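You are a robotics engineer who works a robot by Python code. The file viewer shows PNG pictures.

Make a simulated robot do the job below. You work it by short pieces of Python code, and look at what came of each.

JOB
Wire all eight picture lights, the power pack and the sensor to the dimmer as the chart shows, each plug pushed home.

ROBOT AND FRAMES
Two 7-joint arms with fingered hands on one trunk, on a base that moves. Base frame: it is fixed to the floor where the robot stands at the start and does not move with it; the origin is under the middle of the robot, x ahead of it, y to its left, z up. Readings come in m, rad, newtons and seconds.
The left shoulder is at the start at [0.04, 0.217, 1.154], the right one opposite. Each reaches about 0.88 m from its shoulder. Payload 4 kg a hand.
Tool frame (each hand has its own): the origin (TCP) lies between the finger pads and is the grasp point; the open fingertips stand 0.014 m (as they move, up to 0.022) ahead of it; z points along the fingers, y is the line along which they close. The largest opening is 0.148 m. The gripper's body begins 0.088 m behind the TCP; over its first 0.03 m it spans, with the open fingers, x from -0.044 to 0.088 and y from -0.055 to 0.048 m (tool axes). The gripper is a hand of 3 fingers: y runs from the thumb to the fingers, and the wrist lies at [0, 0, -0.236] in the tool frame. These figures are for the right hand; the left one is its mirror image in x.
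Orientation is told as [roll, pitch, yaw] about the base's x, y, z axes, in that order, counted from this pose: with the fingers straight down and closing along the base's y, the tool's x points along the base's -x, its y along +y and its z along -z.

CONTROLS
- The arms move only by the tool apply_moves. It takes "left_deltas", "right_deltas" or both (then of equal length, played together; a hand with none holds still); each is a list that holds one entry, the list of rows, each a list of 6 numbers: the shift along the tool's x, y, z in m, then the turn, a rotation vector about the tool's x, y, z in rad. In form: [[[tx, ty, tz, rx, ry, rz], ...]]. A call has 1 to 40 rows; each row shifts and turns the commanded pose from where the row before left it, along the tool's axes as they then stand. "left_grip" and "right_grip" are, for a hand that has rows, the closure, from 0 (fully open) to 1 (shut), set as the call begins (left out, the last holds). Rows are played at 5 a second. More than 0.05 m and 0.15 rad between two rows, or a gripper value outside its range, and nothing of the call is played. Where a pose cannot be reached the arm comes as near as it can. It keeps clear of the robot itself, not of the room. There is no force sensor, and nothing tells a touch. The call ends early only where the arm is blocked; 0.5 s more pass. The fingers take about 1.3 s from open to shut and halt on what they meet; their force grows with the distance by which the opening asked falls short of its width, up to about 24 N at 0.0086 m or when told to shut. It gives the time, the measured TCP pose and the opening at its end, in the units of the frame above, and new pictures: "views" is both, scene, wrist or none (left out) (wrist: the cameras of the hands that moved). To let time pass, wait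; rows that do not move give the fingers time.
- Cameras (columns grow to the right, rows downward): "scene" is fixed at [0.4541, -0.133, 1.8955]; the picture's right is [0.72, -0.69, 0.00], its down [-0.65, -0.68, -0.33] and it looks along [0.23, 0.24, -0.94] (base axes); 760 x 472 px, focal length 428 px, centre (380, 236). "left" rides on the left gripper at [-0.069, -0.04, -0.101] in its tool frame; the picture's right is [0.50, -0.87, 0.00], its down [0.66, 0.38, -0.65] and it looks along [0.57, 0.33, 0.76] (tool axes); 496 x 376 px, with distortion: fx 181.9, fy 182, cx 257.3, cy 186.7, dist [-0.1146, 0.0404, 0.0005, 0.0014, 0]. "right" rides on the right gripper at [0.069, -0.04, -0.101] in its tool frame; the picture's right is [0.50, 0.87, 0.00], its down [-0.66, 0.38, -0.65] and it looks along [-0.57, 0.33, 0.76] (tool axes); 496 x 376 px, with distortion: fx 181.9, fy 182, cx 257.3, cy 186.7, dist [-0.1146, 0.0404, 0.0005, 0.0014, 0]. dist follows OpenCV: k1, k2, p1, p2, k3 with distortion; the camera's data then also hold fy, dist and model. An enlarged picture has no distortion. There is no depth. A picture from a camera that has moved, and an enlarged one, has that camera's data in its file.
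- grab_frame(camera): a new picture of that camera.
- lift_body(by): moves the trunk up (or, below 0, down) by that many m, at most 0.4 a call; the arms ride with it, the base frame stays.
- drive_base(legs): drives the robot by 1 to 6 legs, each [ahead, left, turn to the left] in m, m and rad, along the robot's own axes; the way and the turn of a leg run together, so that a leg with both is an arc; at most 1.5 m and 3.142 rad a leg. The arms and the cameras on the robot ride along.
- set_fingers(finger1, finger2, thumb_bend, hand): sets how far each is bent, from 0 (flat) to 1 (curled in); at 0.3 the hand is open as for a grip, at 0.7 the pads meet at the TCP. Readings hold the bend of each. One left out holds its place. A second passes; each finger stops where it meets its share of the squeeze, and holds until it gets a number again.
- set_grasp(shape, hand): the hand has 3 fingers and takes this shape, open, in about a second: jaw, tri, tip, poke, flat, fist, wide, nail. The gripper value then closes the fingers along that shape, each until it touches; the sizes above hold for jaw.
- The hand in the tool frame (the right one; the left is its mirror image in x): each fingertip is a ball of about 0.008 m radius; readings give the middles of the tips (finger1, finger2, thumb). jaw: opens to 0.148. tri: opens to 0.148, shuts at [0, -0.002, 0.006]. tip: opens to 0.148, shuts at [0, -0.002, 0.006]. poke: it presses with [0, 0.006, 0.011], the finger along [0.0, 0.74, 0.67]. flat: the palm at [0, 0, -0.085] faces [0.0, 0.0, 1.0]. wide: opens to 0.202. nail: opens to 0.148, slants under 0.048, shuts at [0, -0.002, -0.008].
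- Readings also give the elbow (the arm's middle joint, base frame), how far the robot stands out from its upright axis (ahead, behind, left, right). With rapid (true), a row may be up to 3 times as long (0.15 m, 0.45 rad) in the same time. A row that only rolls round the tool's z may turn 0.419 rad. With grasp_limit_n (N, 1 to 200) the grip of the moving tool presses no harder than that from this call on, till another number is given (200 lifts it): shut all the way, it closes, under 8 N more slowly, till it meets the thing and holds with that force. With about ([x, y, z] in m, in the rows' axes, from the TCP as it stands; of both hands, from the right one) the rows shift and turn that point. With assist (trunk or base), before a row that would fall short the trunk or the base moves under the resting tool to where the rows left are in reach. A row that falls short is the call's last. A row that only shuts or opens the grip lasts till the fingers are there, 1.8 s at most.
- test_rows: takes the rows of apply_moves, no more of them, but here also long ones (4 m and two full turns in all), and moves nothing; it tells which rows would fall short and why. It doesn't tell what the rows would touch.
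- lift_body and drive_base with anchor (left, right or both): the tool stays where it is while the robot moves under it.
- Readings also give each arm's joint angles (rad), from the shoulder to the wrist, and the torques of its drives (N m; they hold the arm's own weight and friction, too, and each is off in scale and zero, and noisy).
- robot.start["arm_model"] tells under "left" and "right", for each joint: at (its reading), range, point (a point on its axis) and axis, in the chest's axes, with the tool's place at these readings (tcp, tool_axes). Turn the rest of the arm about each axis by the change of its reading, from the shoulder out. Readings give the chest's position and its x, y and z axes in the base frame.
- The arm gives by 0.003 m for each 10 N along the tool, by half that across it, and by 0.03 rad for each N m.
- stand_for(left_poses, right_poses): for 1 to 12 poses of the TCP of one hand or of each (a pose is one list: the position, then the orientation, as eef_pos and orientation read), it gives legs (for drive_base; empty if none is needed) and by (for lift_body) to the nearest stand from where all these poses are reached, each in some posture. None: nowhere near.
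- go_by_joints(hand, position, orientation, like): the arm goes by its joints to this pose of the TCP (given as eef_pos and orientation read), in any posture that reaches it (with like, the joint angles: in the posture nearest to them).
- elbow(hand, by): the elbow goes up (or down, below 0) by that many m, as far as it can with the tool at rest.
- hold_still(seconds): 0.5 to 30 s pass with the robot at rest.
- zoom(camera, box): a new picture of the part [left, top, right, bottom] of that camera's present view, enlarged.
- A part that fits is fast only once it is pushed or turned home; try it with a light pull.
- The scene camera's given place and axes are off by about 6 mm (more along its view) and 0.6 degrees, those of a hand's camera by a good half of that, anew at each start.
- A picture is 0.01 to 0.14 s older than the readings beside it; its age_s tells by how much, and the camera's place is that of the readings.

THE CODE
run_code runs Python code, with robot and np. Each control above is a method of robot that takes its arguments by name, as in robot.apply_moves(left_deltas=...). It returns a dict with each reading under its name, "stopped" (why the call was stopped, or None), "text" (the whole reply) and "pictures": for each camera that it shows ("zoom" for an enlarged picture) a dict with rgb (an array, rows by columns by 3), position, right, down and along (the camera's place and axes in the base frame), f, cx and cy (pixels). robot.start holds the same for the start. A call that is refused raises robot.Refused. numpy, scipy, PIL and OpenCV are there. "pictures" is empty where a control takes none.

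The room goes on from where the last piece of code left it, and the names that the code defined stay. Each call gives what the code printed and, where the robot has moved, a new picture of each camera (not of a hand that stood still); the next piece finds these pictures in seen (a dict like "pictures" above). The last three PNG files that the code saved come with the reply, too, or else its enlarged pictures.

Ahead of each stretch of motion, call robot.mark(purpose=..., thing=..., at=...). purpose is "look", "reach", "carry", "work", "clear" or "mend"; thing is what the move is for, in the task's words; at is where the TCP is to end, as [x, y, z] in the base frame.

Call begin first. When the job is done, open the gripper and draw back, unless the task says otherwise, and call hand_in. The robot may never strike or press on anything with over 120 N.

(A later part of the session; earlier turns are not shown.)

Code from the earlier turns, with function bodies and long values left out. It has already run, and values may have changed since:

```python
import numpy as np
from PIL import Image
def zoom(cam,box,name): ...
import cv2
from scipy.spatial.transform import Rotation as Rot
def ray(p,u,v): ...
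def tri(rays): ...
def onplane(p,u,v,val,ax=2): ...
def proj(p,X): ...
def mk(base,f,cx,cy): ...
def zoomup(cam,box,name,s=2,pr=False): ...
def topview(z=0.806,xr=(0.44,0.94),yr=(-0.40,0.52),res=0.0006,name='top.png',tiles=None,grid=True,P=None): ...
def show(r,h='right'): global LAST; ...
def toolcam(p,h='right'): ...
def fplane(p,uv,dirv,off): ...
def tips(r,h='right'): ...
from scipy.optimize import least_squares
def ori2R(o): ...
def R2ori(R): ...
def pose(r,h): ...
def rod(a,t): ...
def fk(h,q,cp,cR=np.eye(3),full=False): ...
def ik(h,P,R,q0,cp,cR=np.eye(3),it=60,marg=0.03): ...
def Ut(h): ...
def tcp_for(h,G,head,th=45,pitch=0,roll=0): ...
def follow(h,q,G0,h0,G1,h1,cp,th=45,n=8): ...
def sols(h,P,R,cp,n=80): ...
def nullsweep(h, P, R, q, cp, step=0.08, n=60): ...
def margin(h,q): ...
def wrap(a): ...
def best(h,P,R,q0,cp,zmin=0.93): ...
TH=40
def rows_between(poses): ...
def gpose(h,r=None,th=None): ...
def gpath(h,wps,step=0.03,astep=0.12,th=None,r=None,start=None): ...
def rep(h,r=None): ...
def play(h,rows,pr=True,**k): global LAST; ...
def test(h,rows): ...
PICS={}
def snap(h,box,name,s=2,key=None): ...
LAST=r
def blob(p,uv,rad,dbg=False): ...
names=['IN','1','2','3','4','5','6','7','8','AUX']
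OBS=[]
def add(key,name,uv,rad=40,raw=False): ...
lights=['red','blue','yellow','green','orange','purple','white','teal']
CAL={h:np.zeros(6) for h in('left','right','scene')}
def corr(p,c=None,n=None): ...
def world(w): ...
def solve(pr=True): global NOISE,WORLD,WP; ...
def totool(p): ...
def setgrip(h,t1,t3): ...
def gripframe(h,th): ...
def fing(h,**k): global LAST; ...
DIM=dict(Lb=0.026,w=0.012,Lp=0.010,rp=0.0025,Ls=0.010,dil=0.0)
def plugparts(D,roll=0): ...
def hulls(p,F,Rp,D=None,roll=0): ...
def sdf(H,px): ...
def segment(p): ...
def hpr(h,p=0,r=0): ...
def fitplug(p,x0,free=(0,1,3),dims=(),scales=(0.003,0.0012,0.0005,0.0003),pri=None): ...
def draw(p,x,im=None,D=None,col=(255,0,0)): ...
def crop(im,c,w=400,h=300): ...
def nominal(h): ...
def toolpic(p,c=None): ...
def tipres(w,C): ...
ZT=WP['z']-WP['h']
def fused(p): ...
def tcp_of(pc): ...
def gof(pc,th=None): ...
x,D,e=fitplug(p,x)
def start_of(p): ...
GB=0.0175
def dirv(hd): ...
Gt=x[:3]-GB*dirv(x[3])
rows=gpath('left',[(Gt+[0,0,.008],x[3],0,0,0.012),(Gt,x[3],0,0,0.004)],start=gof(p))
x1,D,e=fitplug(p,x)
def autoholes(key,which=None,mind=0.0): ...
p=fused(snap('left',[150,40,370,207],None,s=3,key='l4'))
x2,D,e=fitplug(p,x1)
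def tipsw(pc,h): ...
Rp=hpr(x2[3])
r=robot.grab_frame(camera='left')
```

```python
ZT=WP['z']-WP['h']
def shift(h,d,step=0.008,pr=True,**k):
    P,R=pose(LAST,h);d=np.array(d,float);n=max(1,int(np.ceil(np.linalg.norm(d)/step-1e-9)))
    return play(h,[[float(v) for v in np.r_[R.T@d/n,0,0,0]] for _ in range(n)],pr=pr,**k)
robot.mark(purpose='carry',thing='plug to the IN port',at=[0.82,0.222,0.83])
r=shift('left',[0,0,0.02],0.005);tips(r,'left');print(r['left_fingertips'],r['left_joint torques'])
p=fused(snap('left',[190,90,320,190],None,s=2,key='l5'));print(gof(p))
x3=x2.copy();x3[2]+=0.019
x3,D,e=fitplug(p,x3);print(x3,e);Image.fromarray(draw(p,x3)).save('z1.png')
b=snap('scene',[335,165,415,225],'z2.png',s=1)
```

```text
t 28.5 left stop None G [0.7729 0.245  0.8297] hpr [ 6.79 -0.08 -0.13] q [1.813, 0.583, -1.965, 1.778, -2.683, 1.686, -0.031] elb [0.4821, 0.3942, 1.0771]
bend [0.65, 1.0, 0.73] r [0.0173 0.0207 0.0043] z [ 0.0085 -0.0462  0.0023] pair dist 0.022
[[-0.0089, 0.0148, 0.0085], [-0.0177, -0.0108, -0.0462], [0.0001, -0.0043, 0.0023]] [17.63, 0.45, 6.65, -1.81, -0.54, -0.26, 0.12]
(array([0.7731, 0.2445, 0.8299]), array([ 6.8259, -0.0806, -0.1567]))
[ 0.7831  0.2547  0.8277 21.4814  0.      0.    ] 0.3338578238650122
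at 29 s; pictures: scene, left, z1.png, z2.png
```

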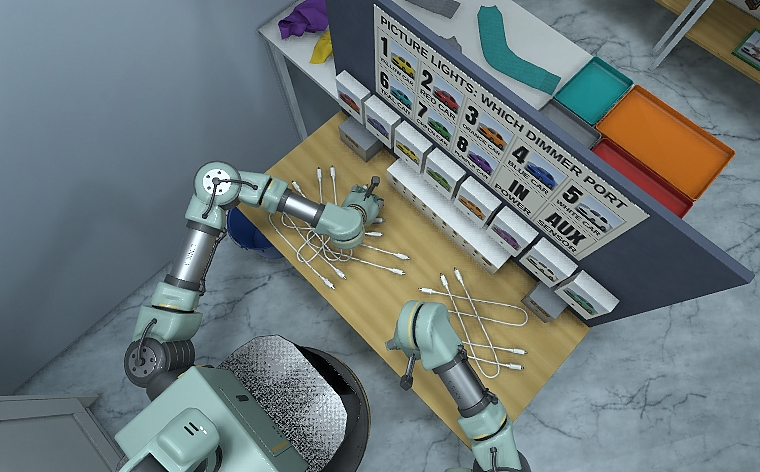

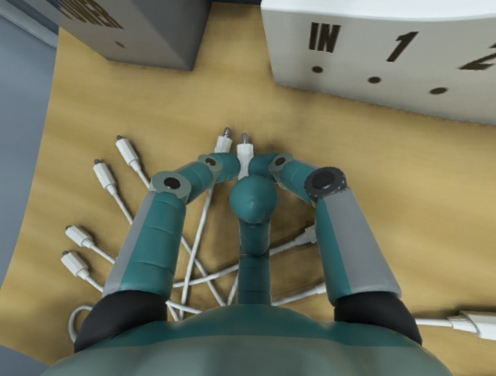

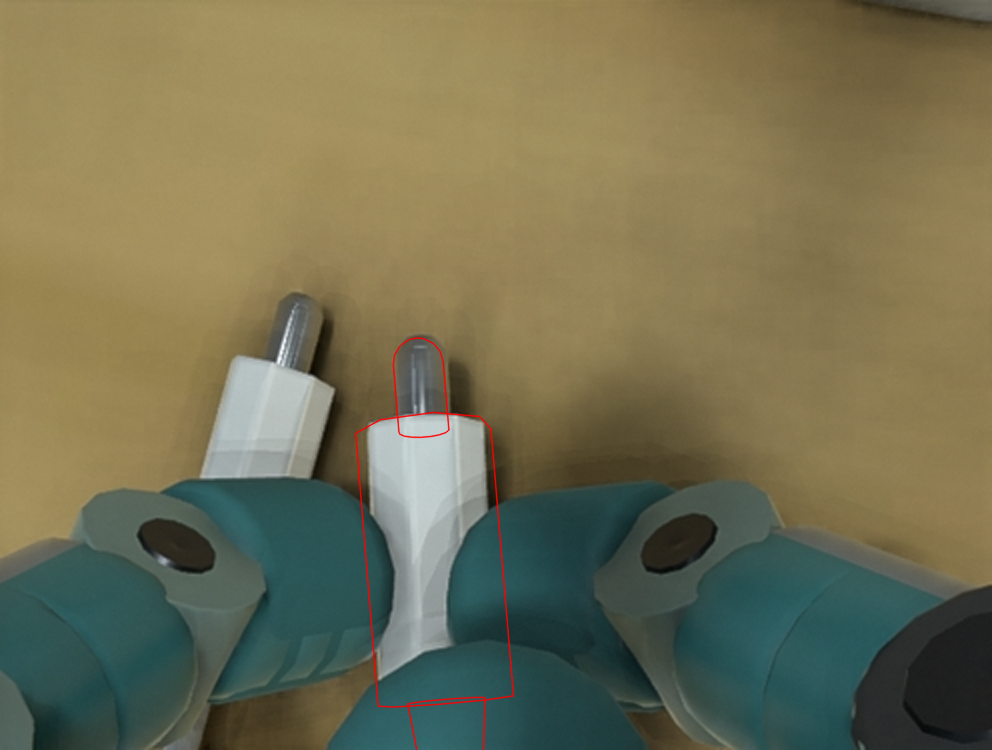

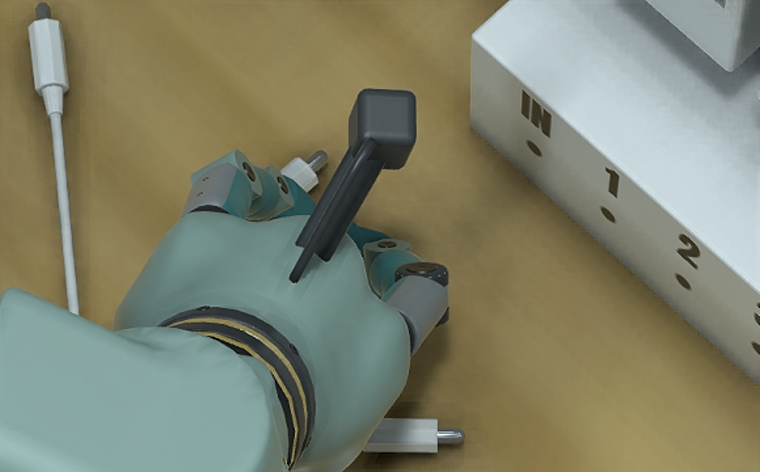

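```python
from scipy.ndimage import map_coordinates
def modelpts(p,x,D,n_mm=0.5):
    H=hulls(p,x[:3],hpr(x[3],x[4]),D,x[5]);mpp=np.linalg.norm(x[:3]-p['position'])/p['f'];out=[]
    for j,P in enumerate(H[:2]):
        c=P.mean(0);Q=np.roll(P,-1,0);l=np.linalg.norm(Q-P,axis=1);cum=np.r_[0,np.cumsum(l)]
        s=np.arange(0,cum[-1],n_mm*1e-3/mpp);i=np.searchsorted(cum,s,side='right')-1
        e=(Q-P)[i]/np.maximum(l[i],1e-9)[:,None];pt=P[i]+e*(s-cum[i])[:,None];n=np.stack([e[:,1],-e[:,0]],1);n*=np.sign(((pt-c)*n).sum(1))[:,None]
        if j==0:k=sdf([H[2]],pt)>0.0006/mpp
        else:k=sdf([H[0]],pt)>0.0008/mpp
        out.append((pt[k],n[k],np.full(k.sum(),j)))
    return [np.concatenate(a) for a in zip(*out)],mpp
def edgefit(ps,x0,free=(0,1,2,3,4,5),dims=(),rngs=(0.0012,0.0007,0.0004,0.0003),sig=(5e-3,5e-3,5e-3,8,8,15),bias=0.0):
    if isinstance(ps,dict):ps=[ps]
    x=np.array(x0,float);xp=x.copy();D=dict(DIM);free=list(free);sc=np.array([1e-3]*3+[1,1,3]);sig=np.array(sig)
    pre=[]
    for p in ps:
        lab=cv2.cvtColor(p['rgb'].astype(np.float32)/255,cv2.COLOR_RGB2Lab);lab=cv2.GaussianBlur(lab,(0,0),1.2);pre.append((lab,segment(p)[1]))
    for rg in rngs:
        E=[]
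        for p,(lab,ok) in zip(ps,pre):
            (pt,n,j),mpp=modelpts(p,x,D);w=max(rg/mpp,2.5);t=np.arange(-w-1,w+1.01,0.5)
            S_=pt[:,None]+n[:,None]*t[None,:,None]-.5
            prof=np.stack([map_coordinates(lab[...,c],[S_[...,1],S_[...,0]],order=1,mode='nearest') for c in range(3)],-1)
            g=(prof[:,4:]-prof[:,:-4]);tt=t[2:-2]
            sco=np.where(j[:,None]==0,np.maximum(-g[...,0],0)+np.maximum(g[...,2],0),np.abs(g[...,0])*0.7+2*np.maximum(g[...,2],0))
            i=sco.argmax(1);mx=sco.max(1);wt=np.maximum(sco-0.6*mx[:,None],0)*(np.abs(tt[None]-tt[i][:,None])<4);off=(wt*tt).sum(1)/np.maximum(wt.sum(1),1e-9)
            q=pt+n*off[:,None];o=(q+n*2).astype(int);Hh,Ww=ok.shape;ins=(o[:,0]>2)&(o[:,0]<Ww-3)&(o[:,1]>2)&(o[:,1]<Hh-3);o=np.clip(o,0,[Ww-1,Hh-1])
            k=ins&ok[o[:,1],o[:,0]]&(mx>1.5)&(i>0)&(i<len(tt)-1);E.append((q[k],j[k],mpp))
        def res(y):
            xx=x.copy();xx[free]+=y[:len(free)]*sc[free];DD=dict(D)
            for a,nm in enumerate(dims):DD[nm]=D[nm]+y[len(free)+a]*1e-3
            o=[]
            for p,(q,j,mpp) in zip(ps,E):
                H=hulls(p,xx[:3],hpr(xx[3],xx[4]),DD,xx[5]);o.append((np.where(j==0,sdf([H[0]],q),sdf([H[1]],q))*mpp-bias)/max(0.00008,0.6*mpp))
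            return np.r_[np.concatenate(o),((xx-xp)/sig)[free]]
        nf=len(free)+len(dims)
        r_=least_squares(res,np.zeros(nf),loss='cauchy',f_scale=1.5+rg/0.0004,max_nfev=30,jac=lambda y:np.stack([(res(y+0.02*e)-res(y-0.02*e))/0.04 for e in np.eye(nf)],1))
        x[free]+=r_.x[:len(free)]*sc[free]
        for a,nm in enumerate(dims):D[nm]+=r_.x[len(free)+a]*1e-3
    sd=np.sqrt(np.diag(np.linalg.pinv(r_.jac.T@r_.jac)))[:len(free)]*sc[free]
    return x,D,(round(float(np.median(np.abs(r_.fun))),2),[len(e[0]) for e in E],sd),E
def drawE(p,x,E,D=None):
    im=draw(p,x,D=D)
    for q in E[0]:cv2.circle(im,tuple(q.astype(int)),1,(0,0,255),-1)
    return im
ph=fused(snap('left',[200,118,283,181],None,s=2,key='l5h'))
xc=np.r_[WORLD['C1pin'][:2]-[.0065,0],ZT+.0056,0,0,0]
xa,Da,e,E=edgefit(ph,xc,free=(0,1,3,5),dims=('w','Lp','rp'));print(xa,Da,e);a=drawE(ph,xa,E[0],Da)
p3=fused(PICS['l3']);x1[2]=ZT+.0056
xb,Db,e,E=edgefit(p3,x1,free=(0,1,3,5),dims=('w','Lp','rp','Lb'));print(xb,Db,e);b=cv2.resize(crop(drawE(p3,xb,E[0],Db),(710,770),125,187),(500,750))
p0=fused(PICS['l0'])
xb0,Db0,e,E=edgefit(p0,xb,free=(0,1,3,5),dims=('w','Lp','rp','Lb'));print(xb0,Db0,e)
Image.fromarray(np.hstack([a,b])).save('z1.png')
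```

```text
[ 0.7897  0.2792  0.8072  0.2645  0.     15.6796] {'Lb': 0.0258, 'w': np.float64(0.011312426374085471), 'Lp': np.float64(0.007935441483450517), 'rp': np.float64(0.0025641853287691058), 'Ls': 0.01, 'dil': 0.0} (0.12, [88], array([0.0001, 0.    , 0.1474, 6.819 ]))
[  0.792    0.2473   0.8072   7.0288   0.     -13.7226] {'Lb': np.float64(0.025760236872386252), 'w': np.float64(0.011333187990568106), 'Lp': np.float64(0.008977587066808736), 'rp': np.float64(0.002597987112824785), 'Ls': 0.01, 'dil': 0.0} (0.35, [170], array([0.    , 0.    , 0.0482, 1.7933]))
[  0.7917   0.2481   0.8072   7.6001   0.     -12.876 ] {'Lb': np.float64(0.02515240343542321), 'w': np.float64(0.011076408430661953), 'Lp': np.float64(0.00889540142314566), 'rp': np.float64(0.002573422233950365), 'Ls': 0.01, 'dil': 0.0} (0.3, [187], array([0.    , 0.    , 0.0753, 1.5956]))
at 29 s; pictures: z1.png
```

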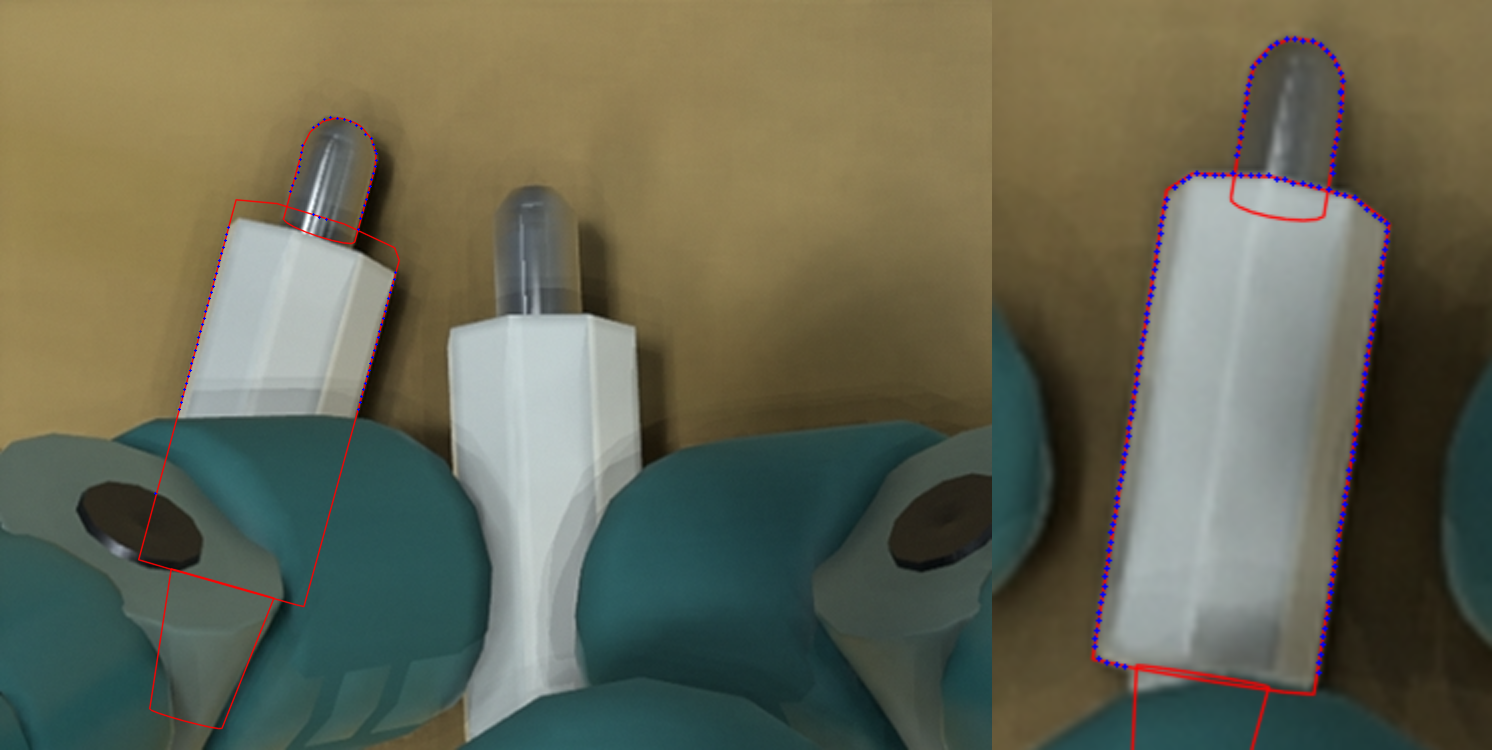

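```python
DIM.update(Lb=0.0257,w=0.0113,Lp=0.009,rp=0.00256)
def multifit(p,x,rolls=(-15,0,15),**k):
    R_=[]
    for ro in rolls:
        xx=np.array(x,float);xx[5]=ro;R_.append(edgefit(p,xx,**k))
    return min(R_,key=lambda a:a[2][0])
xc=xa.copy();xc[0]-=.001;xc[2]=ZT+.006
xa,Da,e,E=multifit(ph,xc,free=(0,1,3,5),dims=('w','Lp','rp'));print(xa,Da,e);a=drawE(ph,xa,E[0],Da)
DIM.update({k:float(Da[k]) for k in('w','Lp','rp')})
x3[3]=19
x5,D,e,E=multifit(ph,x3);print(x5,e)
im=draw(ph,x5,a)
for q in E[0][0]:cv2.circle(im,tuple(q.astype(int)),1,(0,0,255),-1)
Image.fromarray(im).save('z1.png')
print('tips in plug frame',(tipsw(ph,'left')-x5[:3])@hpr(x5[3],x5[4]))
p4=fused(PICS['l4']);x2[2]=ZT+.006;x4,D,e,E=multifit(p4,x2);print('l4',x4,e,(tipsw(p4,'left')-x4[:3])@hpr(x4[3],x4[4]))
```

```text
[ 0.7882  0.279   0.8076  0.1117  0.     23.7051] {'Lb': 0.0257, 'w': np.float64(0.011667293923683524), 'Lp': np.float64(0.009322622186416238), 'rp': np.float64(0.002557404838824714), 'Ls': 0.01, 'dil': 0.0} (0.16, [111], array([0.    , 0.    , 0.1361, 0.7477]))
[  0.7846   0.2572   0.82    18.9292  -1.3015 -27.9787] (0.32, [96], array([0.0001, 0.0002, 0.0004, 0.1515, 0.3191, 1.395 ]))
tips in plug frame [[-0.0155  0.0106  0.004 ]
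 [-0.0359 -0.0167  0.0546]
 [-0.019  -0.0111  0.0057]]
l4 [ 0.7869  0.2559  0.8055 17.2443 -1.198  17.4762] (0.39, [94], array([0.0001, 0.0001, 0.0004, 0.1462, 0.314 , 1.0972])) [[-0.0156  0.0119  0.0044]
 [-0.0361 -0.0179  0.0541]
 [-0.0197 -0.0112  0.0063]]
at 29 s; pictures: z1.png
```

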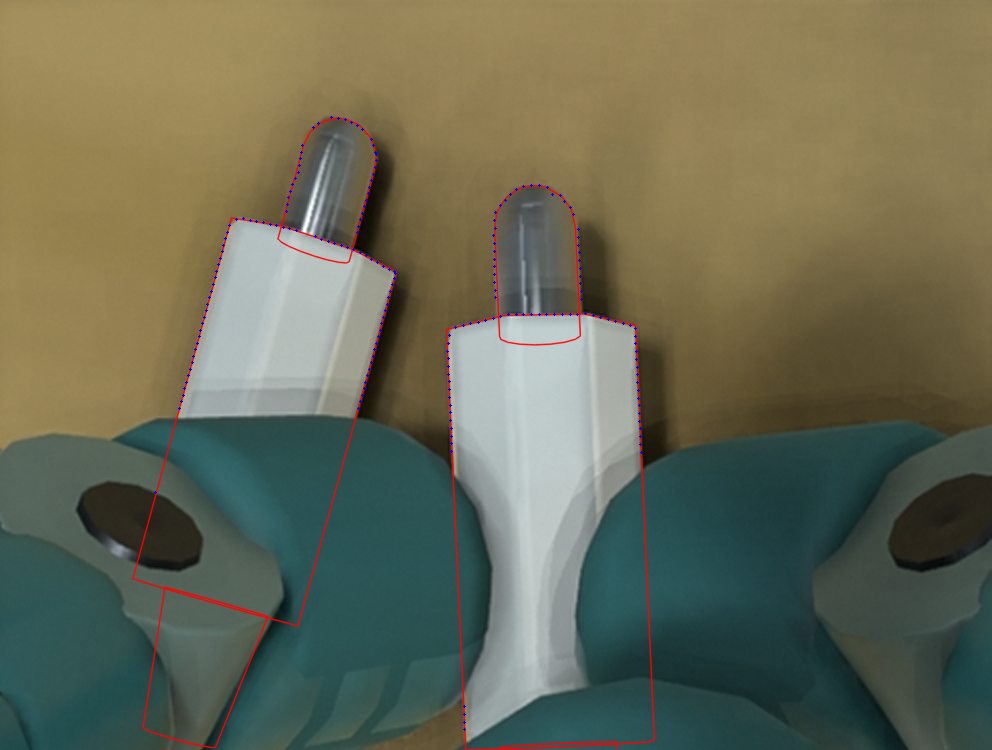

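```python
HELD={'left':None,'right':None}
_gf=gripframe
def gripframe(h,th):
    return HELD[h] if HELD[h] is not None else _gf(h,th)
def sethold(pc,x):
    P,R=tcp_of(pc);h=pc['hand'];W=hpr(x[3],x[4]);HELD[h]=(R.T@(x[:3]-P),R.T@W)
def slide_to_z(pc,x,z):
    x=np.array(x,float);o=pc['position'];x[:3]=o+(x[:3]-o)*(z-o[2])/(x[2]-o[2]);return x
x5c=slide_to_z(ph,x5,0.8218);x5c[4]=-0.1
sethold(ph,x5c);print(HELD['left'],gof(ph))
def wyaw():return np.degrees(WP['yaw'])
def front(n,gap):return WORLD[n]-dirv(wyaw())*(gap+0.009)
print(front('IN',0.008))
G,e=gof(ph)
rows=gpath('left',[(front('IN',0.03)+[0,0.004,0],wyaw()+4,0,-6,0.012),(front('IN',0.008),wyaw(),0,-8,0.008)],astep=0.08,start=(G,e))
r=play('left',rows);tips(r,'left');print(r['left_fingertips'],r['left_joint torques'])
w=snap('left',[150,30,496,250],'z2.png',s=2,key='l6w');print(autoholes('l6w'))
ph=fused(snap('left',[200,110,283,173],'z1.png',s=2,key='l6h'));print(gof(ph))
b=snap('scene',[360,155,420,200],'z3.png',s=1,key='s6')
```

```text
(array([-0.0139, -0.0003,  0.0186]), array([[-0.6691, -0.3525, -0.6542],
       [-0.3402,  0.928 , -0.152 ],
       [ 0.6607,  0.1209, -0.7409]])) (array([0.7843, 0.2566, 0.8218]), array([18.9292, -0.1   ,  0.    ]))
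[0.8276 0.2214 0.8293]
t 30.7 left stop None G [0.8277 0.2206 0.8297] hpr [ 0.75 -0.01 -8.01] q [1.726, 0.675, -1.805, 1.689, -2.52, 1.3, -0.248] elb [0.4703, 0.4225, 1.0537]
bend [0.7, 1.0, 0.72] r [0.0096 0.0207 0.003 ] z [ 0.0063 -0.0462 -0.0003] pair dist 0.0135
[[-0.0066, 0.007, 0.0063], [-0.0177, -0.0108, -0.0462], [-0.0003, -0.003, -0.0003]] [17.46, 0.77, 7.04, -1.02, -0.59, -0.38, 0.2]
[('IN', array([274.6437, 342.4341])), ('1', array([410.3555, 334.8295])), ('2', array([549.9742, 326.8247])), ('3', array([694.1782, 318.0594])), ('4', array([842.7192, 309.9475]))]
(array([0.8278, 0.2211, 0.8295]), array([ 0.7676, -0.0632, -8.0872]))
at 31 s; pictures: scene, left, z2.png, z1.png, z3.png
```

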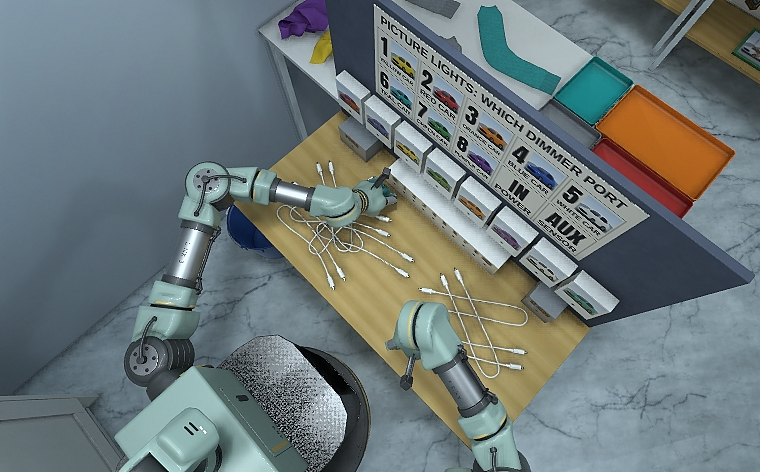

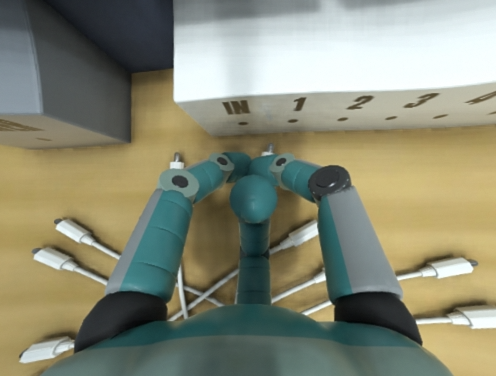

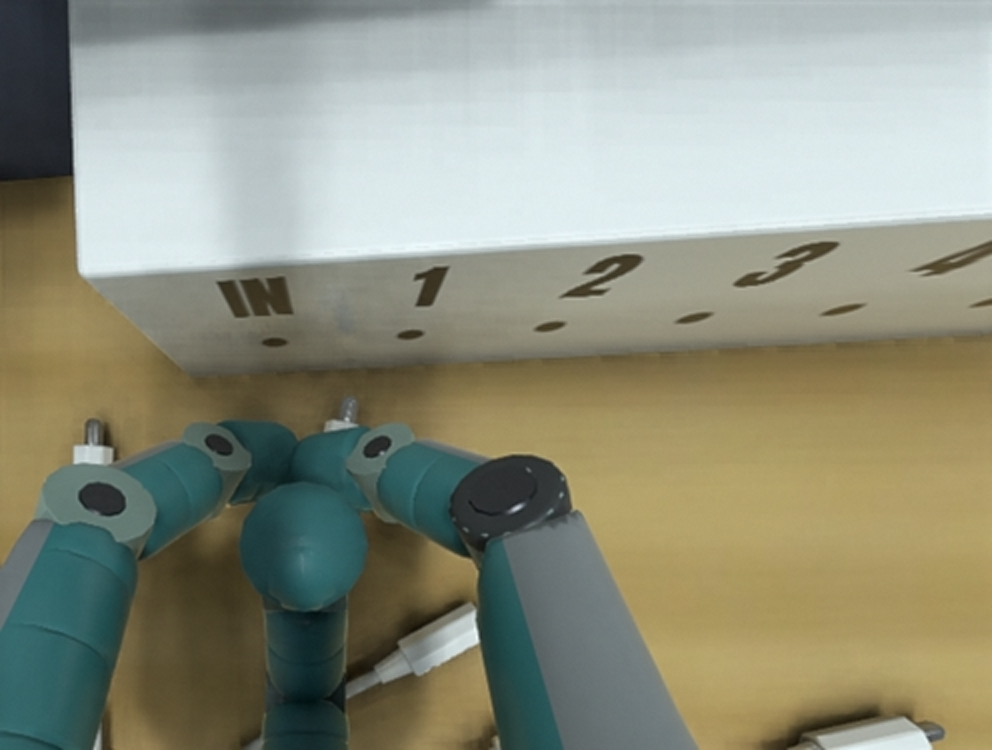

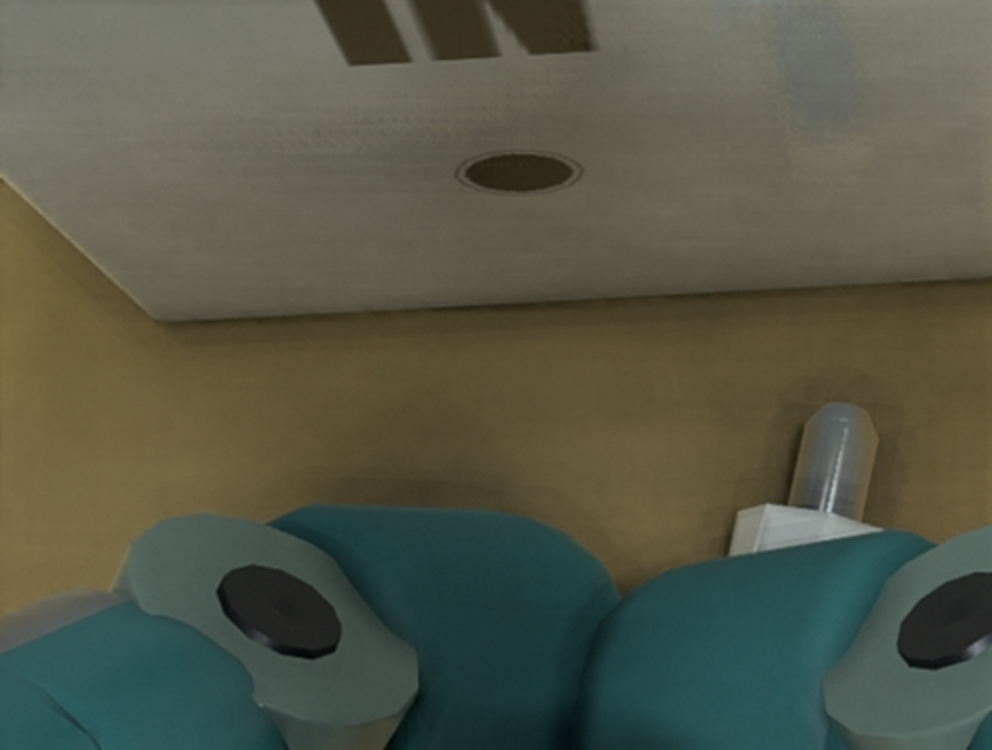

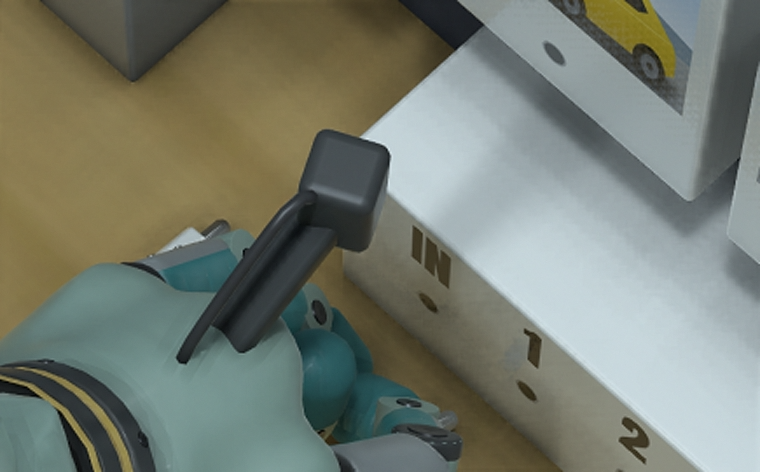

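```python
for n,uv in autoholes('l6w'):OBS.append(('l6w',n,uv))
solve(False);ZT=WP['z']-WP['h'];print(ZT,WP['h'],CAL['left'])
ph=fused(PICS['l6h']);a=onplane(ph,838,445,ZT+.006);b=onplane(ph,822,540,ZT+.006);print(a,b,np.degrees(np.arctan2(*(a-b)[[1,0]])))
HELD['left']=None;TH=42
robot.mark(purpose='mend',thing='dropped plug for the IN port',at=[0.80,0.20,0.81])
r=fing('left',finger1=0.575,thumb_bend=0.657)
setgrip('left',[-.866*.0215,.5*.0215,.0062],[0,-.0075,-.001])
g,A=gripframe('left',TH);print(g,A,'cam',A.T@(np.array([-.069,-.04,-.101])-g));rep('left')
xg=np.r_[a-.0065*dirv(-12),-12,0,0]
Gh=xg[:3]-0.019*dirv(xg[3]);Gh[2]=0.84
rows=gpath('left',[(Gh,xg[3])],step=0.012,astep=0.1);test('left',rows)
r=play('left',rows,grasp_limit_n=10);tips(r,'left');print(r['left_fingertips'])
p=fused(snap('left',[170,70,340,200],None,s=2,key='l7'))
x,D,e=fitplug(p,xg);x,D,e,E=multifit(p,x,free=(0,1,3,5));print(x,e);Image.fromarray(drawE(p,x,E[0])).save('z1.png')
```

```text
0.8013759498758091 0.027634098617569724 [ 0.0022  0.0025  0.0033 -0.0013  0.0028 -0.0004]
[0.8313 0.2022 0.8074] [0.8245 0.2035 0.8074] -11.074778115656434
bend [0.58, 1.0, 0.66] r [0.0313 0.0207 0.0094] z [ 0.0064 -0.0462 -0.0014] pair dist 0.0376
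[-0.0093  0.0016  0.0026] [[-0.393  -0.6884 -0.6097]
 [-0.6554  0.6747 -0.3394]
 [ 0.645   0.2662 -0.7163]] cam [-0.0161 -0.0146  0.1247]
t 31.9 left stop None G [0.8134 0.2201 0.8384] hpr [-23.07   3.77   1.31] q [1.726, 0.675, -1.806, 1.689, -2.522, 1.3, -0.246] elb [0.4703, 0.4225, 1.0537]
3 rows: every row is in reach
left fingertips at the last pose, as now bent (base frame): [[0.812, 0.23, 0.844], [0.784, 0.197, 0.884], [0.805, 0.193, 0.841]]
t 33.1 left stop None G [0.8067 0.2076 0.8393] hpr [-12.43  -0.18  -0.28] q [1.733, 0.611, -1.836, 1.737, -2.677, 1.447, 0.017] elb [0.481, 0.4015, 1.0577]
bend [0.57, 1.0, 0.66] r [0.0318 0.0207 0.0102] z [ 0.0062 -0.0462 -0.0032] pair dist 0.0392
[[-0.0278, 0.0155, 0.0062], [-0.0177, -0.0108, -0.0462], [0.0003, -0.0102, -0.0032]]
[  0.8252   0.203    0.8074 -14.1789   0.      13.5206] (0.3, [116], array([0.    , 0.    , 0.0898, 0.8459]))
at 33 s; pictures: scene, left, z1.png
```

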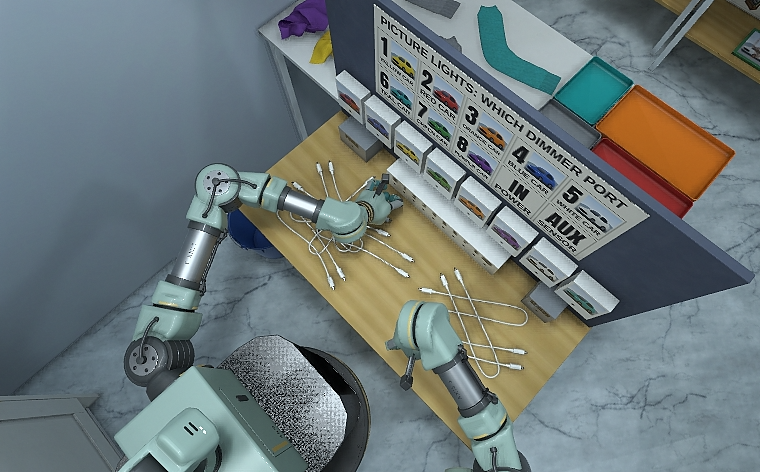

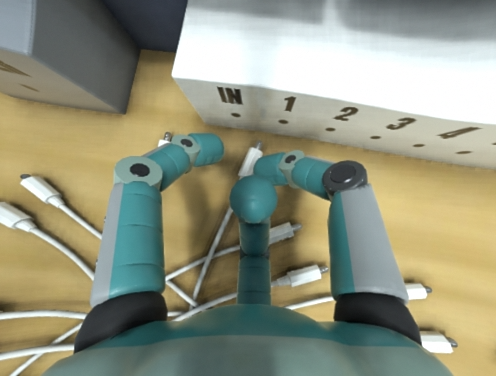

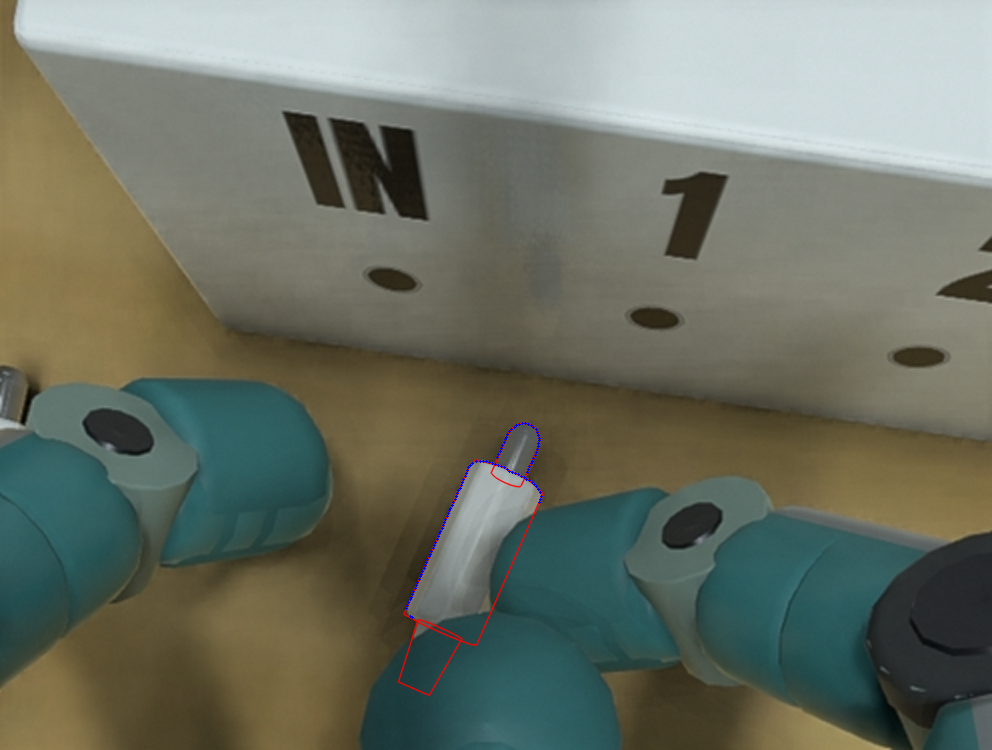

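```python
r=fing('left',thumb_bend=0.675)
setgrip('left',[-.866*.0215,.5*.0215,.0062],[0,-.0065,-.0017])
GB=0.0185
def leftv(hd):return dirv(hd+90)
def griptarget(h,x,side=0.0015,dz=0.007):
    Gt=x[:3]-GB*dirv(x[3])+(-side if h=='left' else side)*leftv(x[3]);Gt[2]=ZT+dz;return Gt
Gt=griptarget('left',x)
rows=gpath('left',[(Gt+[0,0,.012],x[3],0,0,0.012),(Gt,x[3],0,0,0.005)],start=gof(p))
r=play('left',rows);tips(r,'left');print(Gt,r['left_joint torques'])
p=fused(snap('left',[190,100,310,191],None,s=2,key='l8'));print(gof(p))
x1,D,e,E=multifit(p,x,free=(0,1,3,5));print(x1,e);Image.fromarray(drawE(p,x1,E[0])).save('z1.png')
print('tips in plug frame',(tipsw(p,'left')-x1[:3])@hpr(x1[3],x1[4]))
```

```text
bend [0.57, 1.0, 0.67] r [0.0318 0.0207 0.0075] z [ 0.0062 -0.0462 -0.0033] pair dist 0.0372
t 35.6 left stop None G [0.8066 0.2089 0.8127] hpr [-14.16   0.5    0.28] q [1.682, 0.593, -1.854, 1.717, -2.73, 1.442, 0.054] elb [0.4892, 0.3965, 1.0421]
bend [0.57, 1.0, 0.67] r [0.0318 0.0213 0.0075] z [ 0.0062 -0.0467 -0.0033] pair dist 0.0372
[0.8069 0.2061 0.8084] [12.5, -1.26, 4.96, 0.03, 0.59, -0.57, 0.27]
(array([0.807 , 0.2085, 0.8125]), array([-14.2393,   0.487 ,   0.1971]))
[  0.8255   0.2046   0.8074 -12.7622   0.      11.2933] (1.01, [133], array([0.    , 0.    , 0.0841, 1.369 ]))
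tips in plug frame [[-0.0183  0.0225  0.0092]
 [-0.0384 -0.0162  0.0499]
 [-0.0196 -0.0146  0.0066]]
at 36 s; pictures: scene, left, z1.png
```

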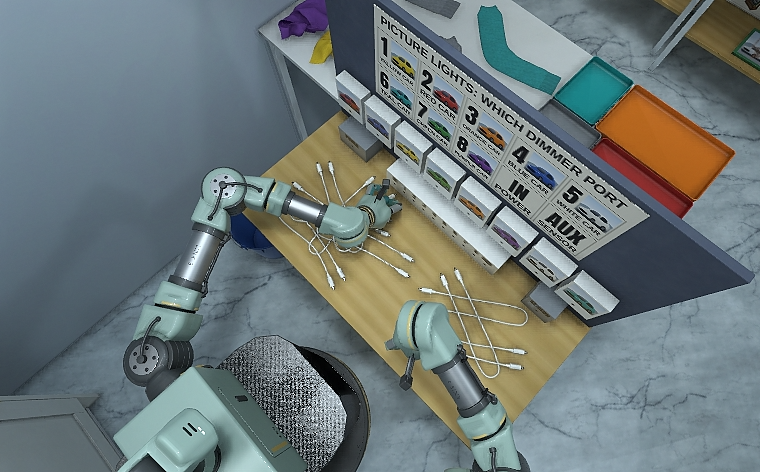

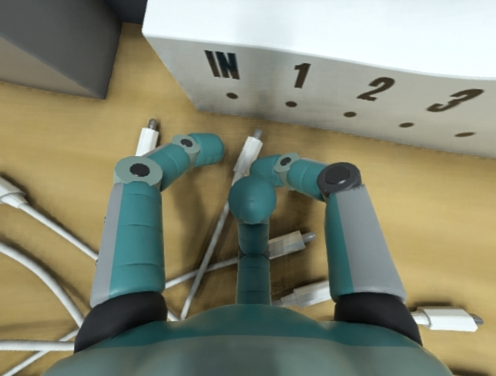

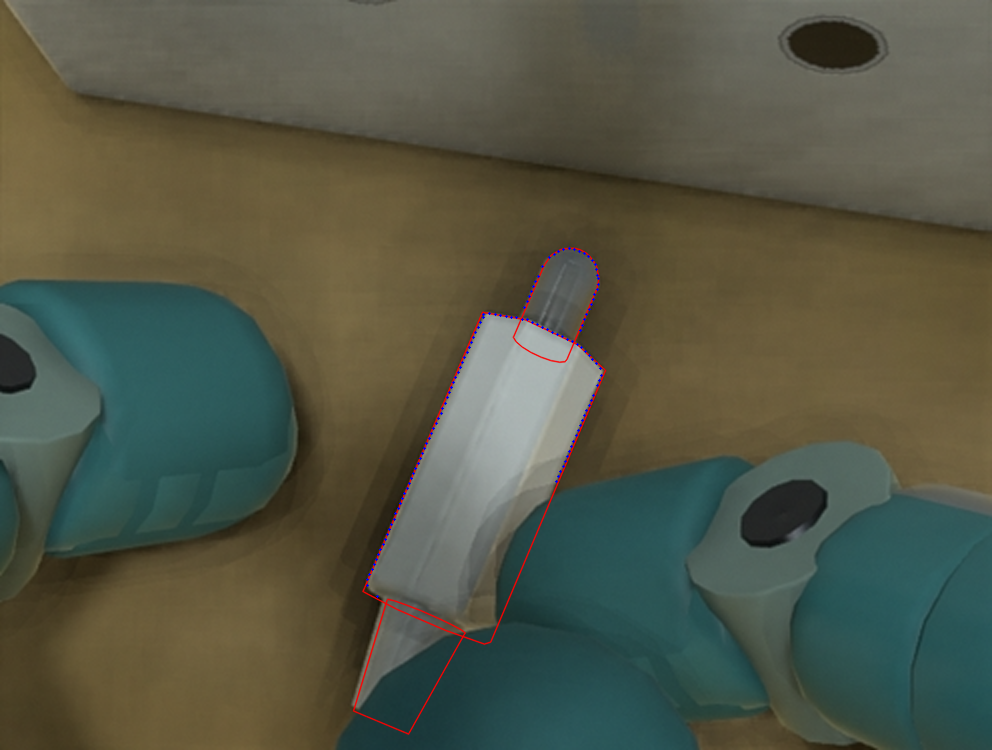

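```python
def chain(r_,z_):
    f=lambda a:[0.04-(0.058*np.sin(a[0])+0.034*np.sin(a[0]+a[1])+0.023*np.sin(a[0]+1.75*a[1]))-r_,-0.098+0.058*np.cos(a[0])+0.034*np.cos(a[0]+a[1])+0.023*np.cos(a[0]+1.75*a[1])-z_]
    a=least_squares(f,[0,0.8]).x;an=[a[0],a[0]+a[1],a[0]+1.75*a[1]];P=[np.array([0.04,-0.098])]
    for l,t in zip((.058,.034,.023),an):P.append(P[-1]+l*np.array([-np.sin(t),np.cos(t)]))
    return np.array(P)
print(chain(.0256,.0066),chain(.0178,-.0022),chain(-.0207,-.0462))
def handpts(h,r1,r3):
    s=1 if h=='right' else -1;out={}
    for n,d,(r_,z_) in[('f1',(.866*s,.5),(r1,.0062)),('f2',(-.866*s,.5),(-.0207,-.0462)),('th',(0,-1),(r3,-.0017))]:
        c=chain(r_,z_);out[n]=np.c_[c[:,0]*d[0],c[:,0]*d[1],c[:,1]]
    return out
for r3,r1 in((.0065,.0215),(.013,.0165),(.016,.0135)):
    setgrip('left',[-.866*r1,.5*r1,.0062],[0,-r3,-.0017])
    for th in(25,30,35,42):
        g,A=_gf('left',th);H=handpts('left',r1,r3)
        print(r3,th,'f2 mid',((H['f2'][1]-g)@A*1000).round(),'th mid,dist',((H['th'][1:3]-g)@A*1000).round().tolist(),'f1',((H['f1'][1:3]-g)@A*1000).round().tolist(),'cam',((np.array([-.069,-.04,-.101])-g)@A*1000).round())
```

```text
[[ 0.04   -0.098 ]
 [ 0.0535 -0.0416]
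 [ 0.0419 -0.0096]
 [ 0.0256  0.0066]] [[ 0.04   -0.098 ]
 [ 0.0552 -0.042 ]
 [ 0.0384 -0.0125]
 [ 0.0178 -0.0022]] [[ 0.04   -0.098 ]
 [ 0.0308 -0.0407]
 [-0.0022 -0.0326]
 [-0.0207 -0.0462]]
0.0065 25 f2 mid [-46. -29.  18.] th mid,dist [[14.0, -50.0, 38.0], [11.0, -30.0, 12.0]] f1 [[-17.0, 27.0, 51.0], [-5.0, 24.0, 20.0]] cam [ 21. -16. 124.]
0.0065 30 f2 mid [-48. -29.  14.] th mid,dist [[11.0, -50.0, 39.0], [10.0, -30.0, 12.0]] f1 [[-21.0, 27.0, 50.0], [-7.0, 24.0, 19.0]] cam [ 10. -16. 125.]
0.0065 35 f2 mid [-49. -29.  10.] th mid,dist [[7.0, -50.0, 40.0], [9.0, -30.0, 13.0]] f1 [[-25.0, 27.0, 48.0], [-8.0, 24.0, 18.0]] cam [ -1. -16. 125.]
0.0065 42 f2 mid [-49. -29.   4.] th mid,dist [[2.0, -50.0, 41.0], [7.0, -30.0, 14.0]] f1 [[-31.0, 27.0, 44.0], [-11.0, 24.0, 17.0]] cam [-16. -16. 124.]
0.013 25 f2 mid [-51. -17.  20.] th mid,dist [[7.0, -55.0, 35.0], [8.0, -33.0, 9.0]] f1 [[-10.0, 26.0, 53.0], [-1.0, 23.0, 21.0]] cam [ 23. -27. 121.]
0.013 30 f2 mid [-53. -17.  16.] th mid,dist [[4.0, -55.0, 35.0], [7.0, -33.0, 10.0]] f1 [[-15.0, 26.0, 52.0], [-3.0, 23.0, 20.0]] cam [ 13. -27. 122.]
0.013 35 f2 mid [-54. -17.  11.] th mid,dist [[1.0, -55.0, 35.0], [7.0, -33.0, 11.0]] f1 [[-19.0, 26.0, 51.0], [-5.0, 23.0, 20.0]] cam [  2. -27. 123.]
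0.013 42 f2 mid [-55. -17.   4.] th mid,dist [[-3.0, -55.0, 35.0], [5.0, -33.0, 11.0]] f1 [[-25.0, 26.0, 48.0], [-7.0, 23.0, 19.0]] cam [-13. -27. 122.]
0.016 25 f2 mid [-52. -10.  22.] th mid,dist [[4.0, -57.0, 33.0], [7.0, -34.0, 8.0]] f1 [[-7.0, 25.0, 54.0], [0.0, 22.0, 21.0]] cam [ 24. -33. 119.]
0.016 30 f2 mid [-54. -10.  17.] th mid,dist [[1.0, -57.0, 33.0], [6.0, -34.0, 9.0]] f1 [[-11.0, 25.0, 54.0], [-2.0, 22.0, 21.0]] cam [ 14. -33. 121.]
0.016 35 f2 mid [-55. -10.  12.] th mid,dist [[-2.0, -57.0, 33.0], [5.0, -34.0, 9.0]] f1 [[-16.0, 25.0, 52.0], [-3.0, 22.0, 21.0]] cam [  3. -33. 122.]
0.016 42 f2 mid [-56. -10.   6.] th mid,dist [[-6.0, -57.0, 32.0], [4.0, -34.0, 10.0]] f1 [[-22.0, 25.0, 50.0], [-6.0, 22.0, 20.0]] cam [-12. -33. 121.]
at 36 s; pictures: none, as the robot has not moved
```

```python
CMD={}
setgrip('left',[-.866*.0215,.5*.0215,.0062],[0,-.0065,-.0017]);CMD['left']=tcp_for('left',Gt,x[3],42)
def cmdg(h):
    P,R=CMD[h];g,A=gripframe(h,TH);return P+R@g,Rot.from_matrix(R@A).as_euler('ZYX',degrees=True)
_play=play
def play(h,rows,pr=True,**k):
    r=_play(h,rows,pr=False,**k);P,R=CMD[h]
    for w in rows:P=P+R@np.array(w[:3]);R=R@Rot.from_rotvec(w[3:]).as_matrix()
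    CMD[h]=(P,R)
    if pr:
        G,e=gpose(h,r);Gc,ec=cmdg(h)
        print('t',r['time_s'],h,'stop',r['stopped'],'G',G.round(4),'hpr',e.round(1),'meas-cmd mm',((G-Gc)*1000).round(1),(e-ec).round(2),'q',np.round(r[h+'_joint angles'],2),'tq',np.round(r[h+'_joint torques'],1))
    return r
def go(h,wps,**k):
    kk={a:k.pop(a) for a in list(k) if a in('step','astep')}
    rows=gpath(h,wps,start=cmdg(h),**kk)
    t=robot.test_rows(**{h+'_deltas':[rows[:40]]})['text']
    if not t.startswith('every row'):print('NOT MOVED',len(rows),t);raise RuntimeError('unreachable')
    return play(h,rows,**k)
TH=30;setgrip('left',[-.866*.0165,.5*.0165,.0062],[0,-.013,-.0017]);setgrip('right',[.866*.0165,.5*.0165,.0062],[0,-.013,-.002])
print(cmdg('left'))
GB=0.018;Gt=griptarget('left',x1,side=0.002,dz=0.0075)
G0,e0=cmdg('left')
r=go('left',[(G0+[0,0,.012],*e0,0.012),(Gt+[0,0,.016],x1[3],0,0,0.012)],astep=0.1)
r=fing('left',finger1=0.605,thumb_bend=0.635)
p=fused(snap('left',[190,100,310,191],None,s=2,key='l9'));print(gof(p))
x,D,e,E=multifit(p,x1,free=(0,1,3,5),rngs=(.002,.0012,.0006,.0003));print(x,e);Image.fromarray(drawE(p,x,E[0])).save('z1.png')
print('tips in plug frame',(tipsw(p,'left')-x[:3])@hpr(x[3],x[4]))
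```

```text
(array([0.808 , 0.2012, 0.8086]), array([ -2.5417, -15.0609,  -8.9673]))
t 37.5 left stop None G [0.8069 0.2058 0.8234] hpr [-12.6   0.3   0.3] meas-cmd mm [-0.6 -0.8 -1.5] [0.19 0.33 0.28] q [ 1.79  0.52 -1.91  1.55 -2.41  1.48 -0.39] tq [19.1  0.   6.3 -2.1 -0.4 -0.2  0.2]
bend [0.6, 1.0, 0.64] r [0.0266 0.0206 0.0118] z [ 0.0057 -0.0456 -0.0027] pair dist 0.0351
(array([0.8078, 0.2065, 0.8241]), array([-12.514 ,   0.2714,   0.2921]))
[  0.8255   0.2037   0.8074 -11.7798   0.      18.1979] (0.29, [138], array([0.    , 0.    , 0.0718, 0.3661]))
tips in plug frame [[-0.016   0.0213  0.0216]
 [-0.0294 -0.0148  0.063 ]
 [-0.0192 -0.0134  0.0176]]
at 38 s; pictures: scene, left, z1.png
```

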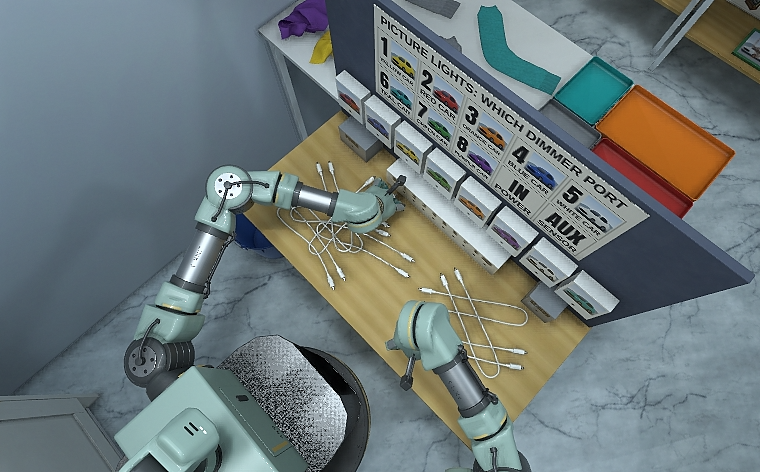

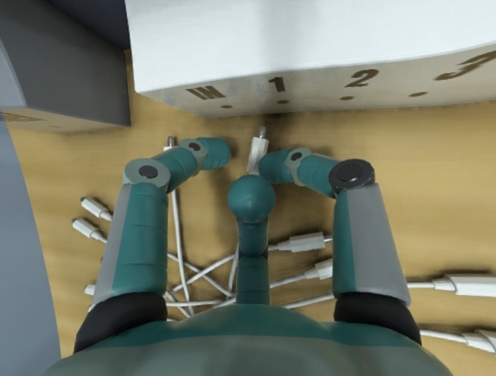

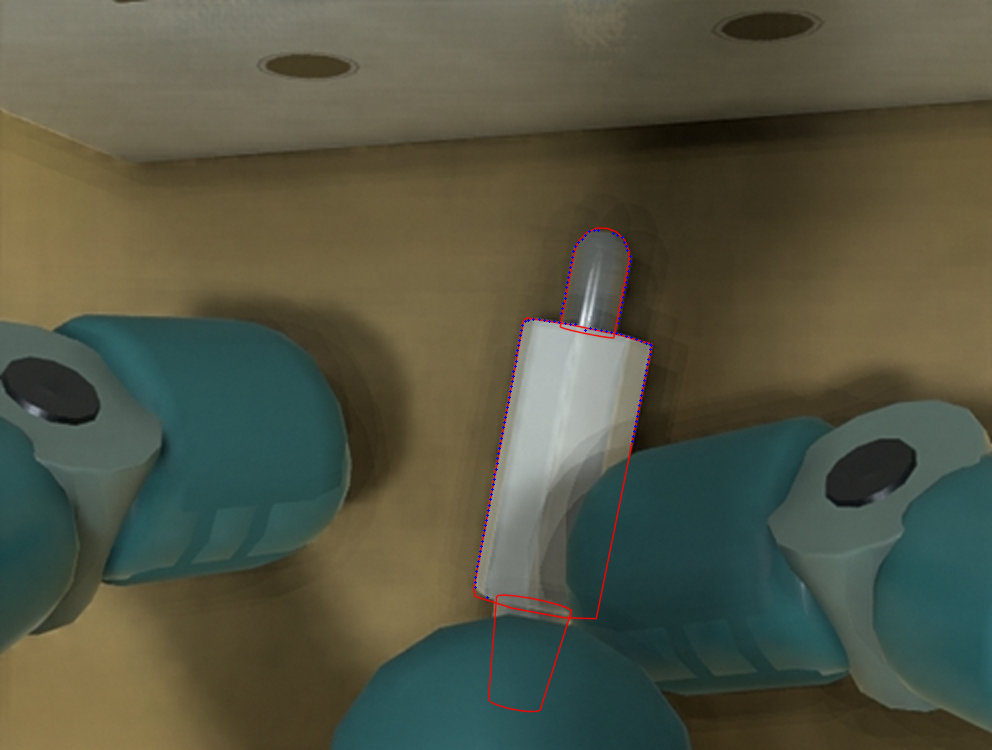

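```python
Gc,ec=cmdg('left');d=-0.002*leftv(x[3])+0.0008*dirv(x[3])
r=go('left',[(Gc+d+[0,0,-.006],x[3],0,0,0.006),(Gc+d+[0,0,-.0165],x[3],0,0,0.005)])
p=fused(snap('left',[190,100,310,191],None,s=2,key='l10'));print(gof(p))
x1,D,e,E=multifit(p,x,free=(0,1,3,5),rngs=(.002,.0012,.0006,.0003));print(x1,e);Image.fromarray(drawE(p,x1,E[0])).save('z1.png')
print('tips in plug frame',(tipsw(p,'left')-x1[:3])@hpr(x1[3],x1[4]))
```

```text
t 39.5 left stop None G [0.8074 0.2048 0.809 ] hpr [-11.5   0.5   0.2] meas-cmd mm [-0.5  0.3  0.7] [0.27 0.49 0.21] q [ 1.76  0.5  -1.92  1.54 -2.44  1.48 -0.36] tq [18.4  0.1  6.6 -2.  -0.5 -0.3  0.2]
(array([0.8074, 0.205 , 0.8094]), array([-11.5642,   0.4305,   0.2055]))
[  0.8253   0.2038   0.8074 -11.7678   0.     -24.5804] (0.35, [160], array([0.    , 0.    , 0.0547, 0.2695]))
tips in plug frame [[-0.016   0.0197  0.0068]
 [-0.0287 -0.0166  0.0483]
 [-0.0186 -0.0151  0.0029]]
at 40 s; pictures: scene, left, z1.png
```

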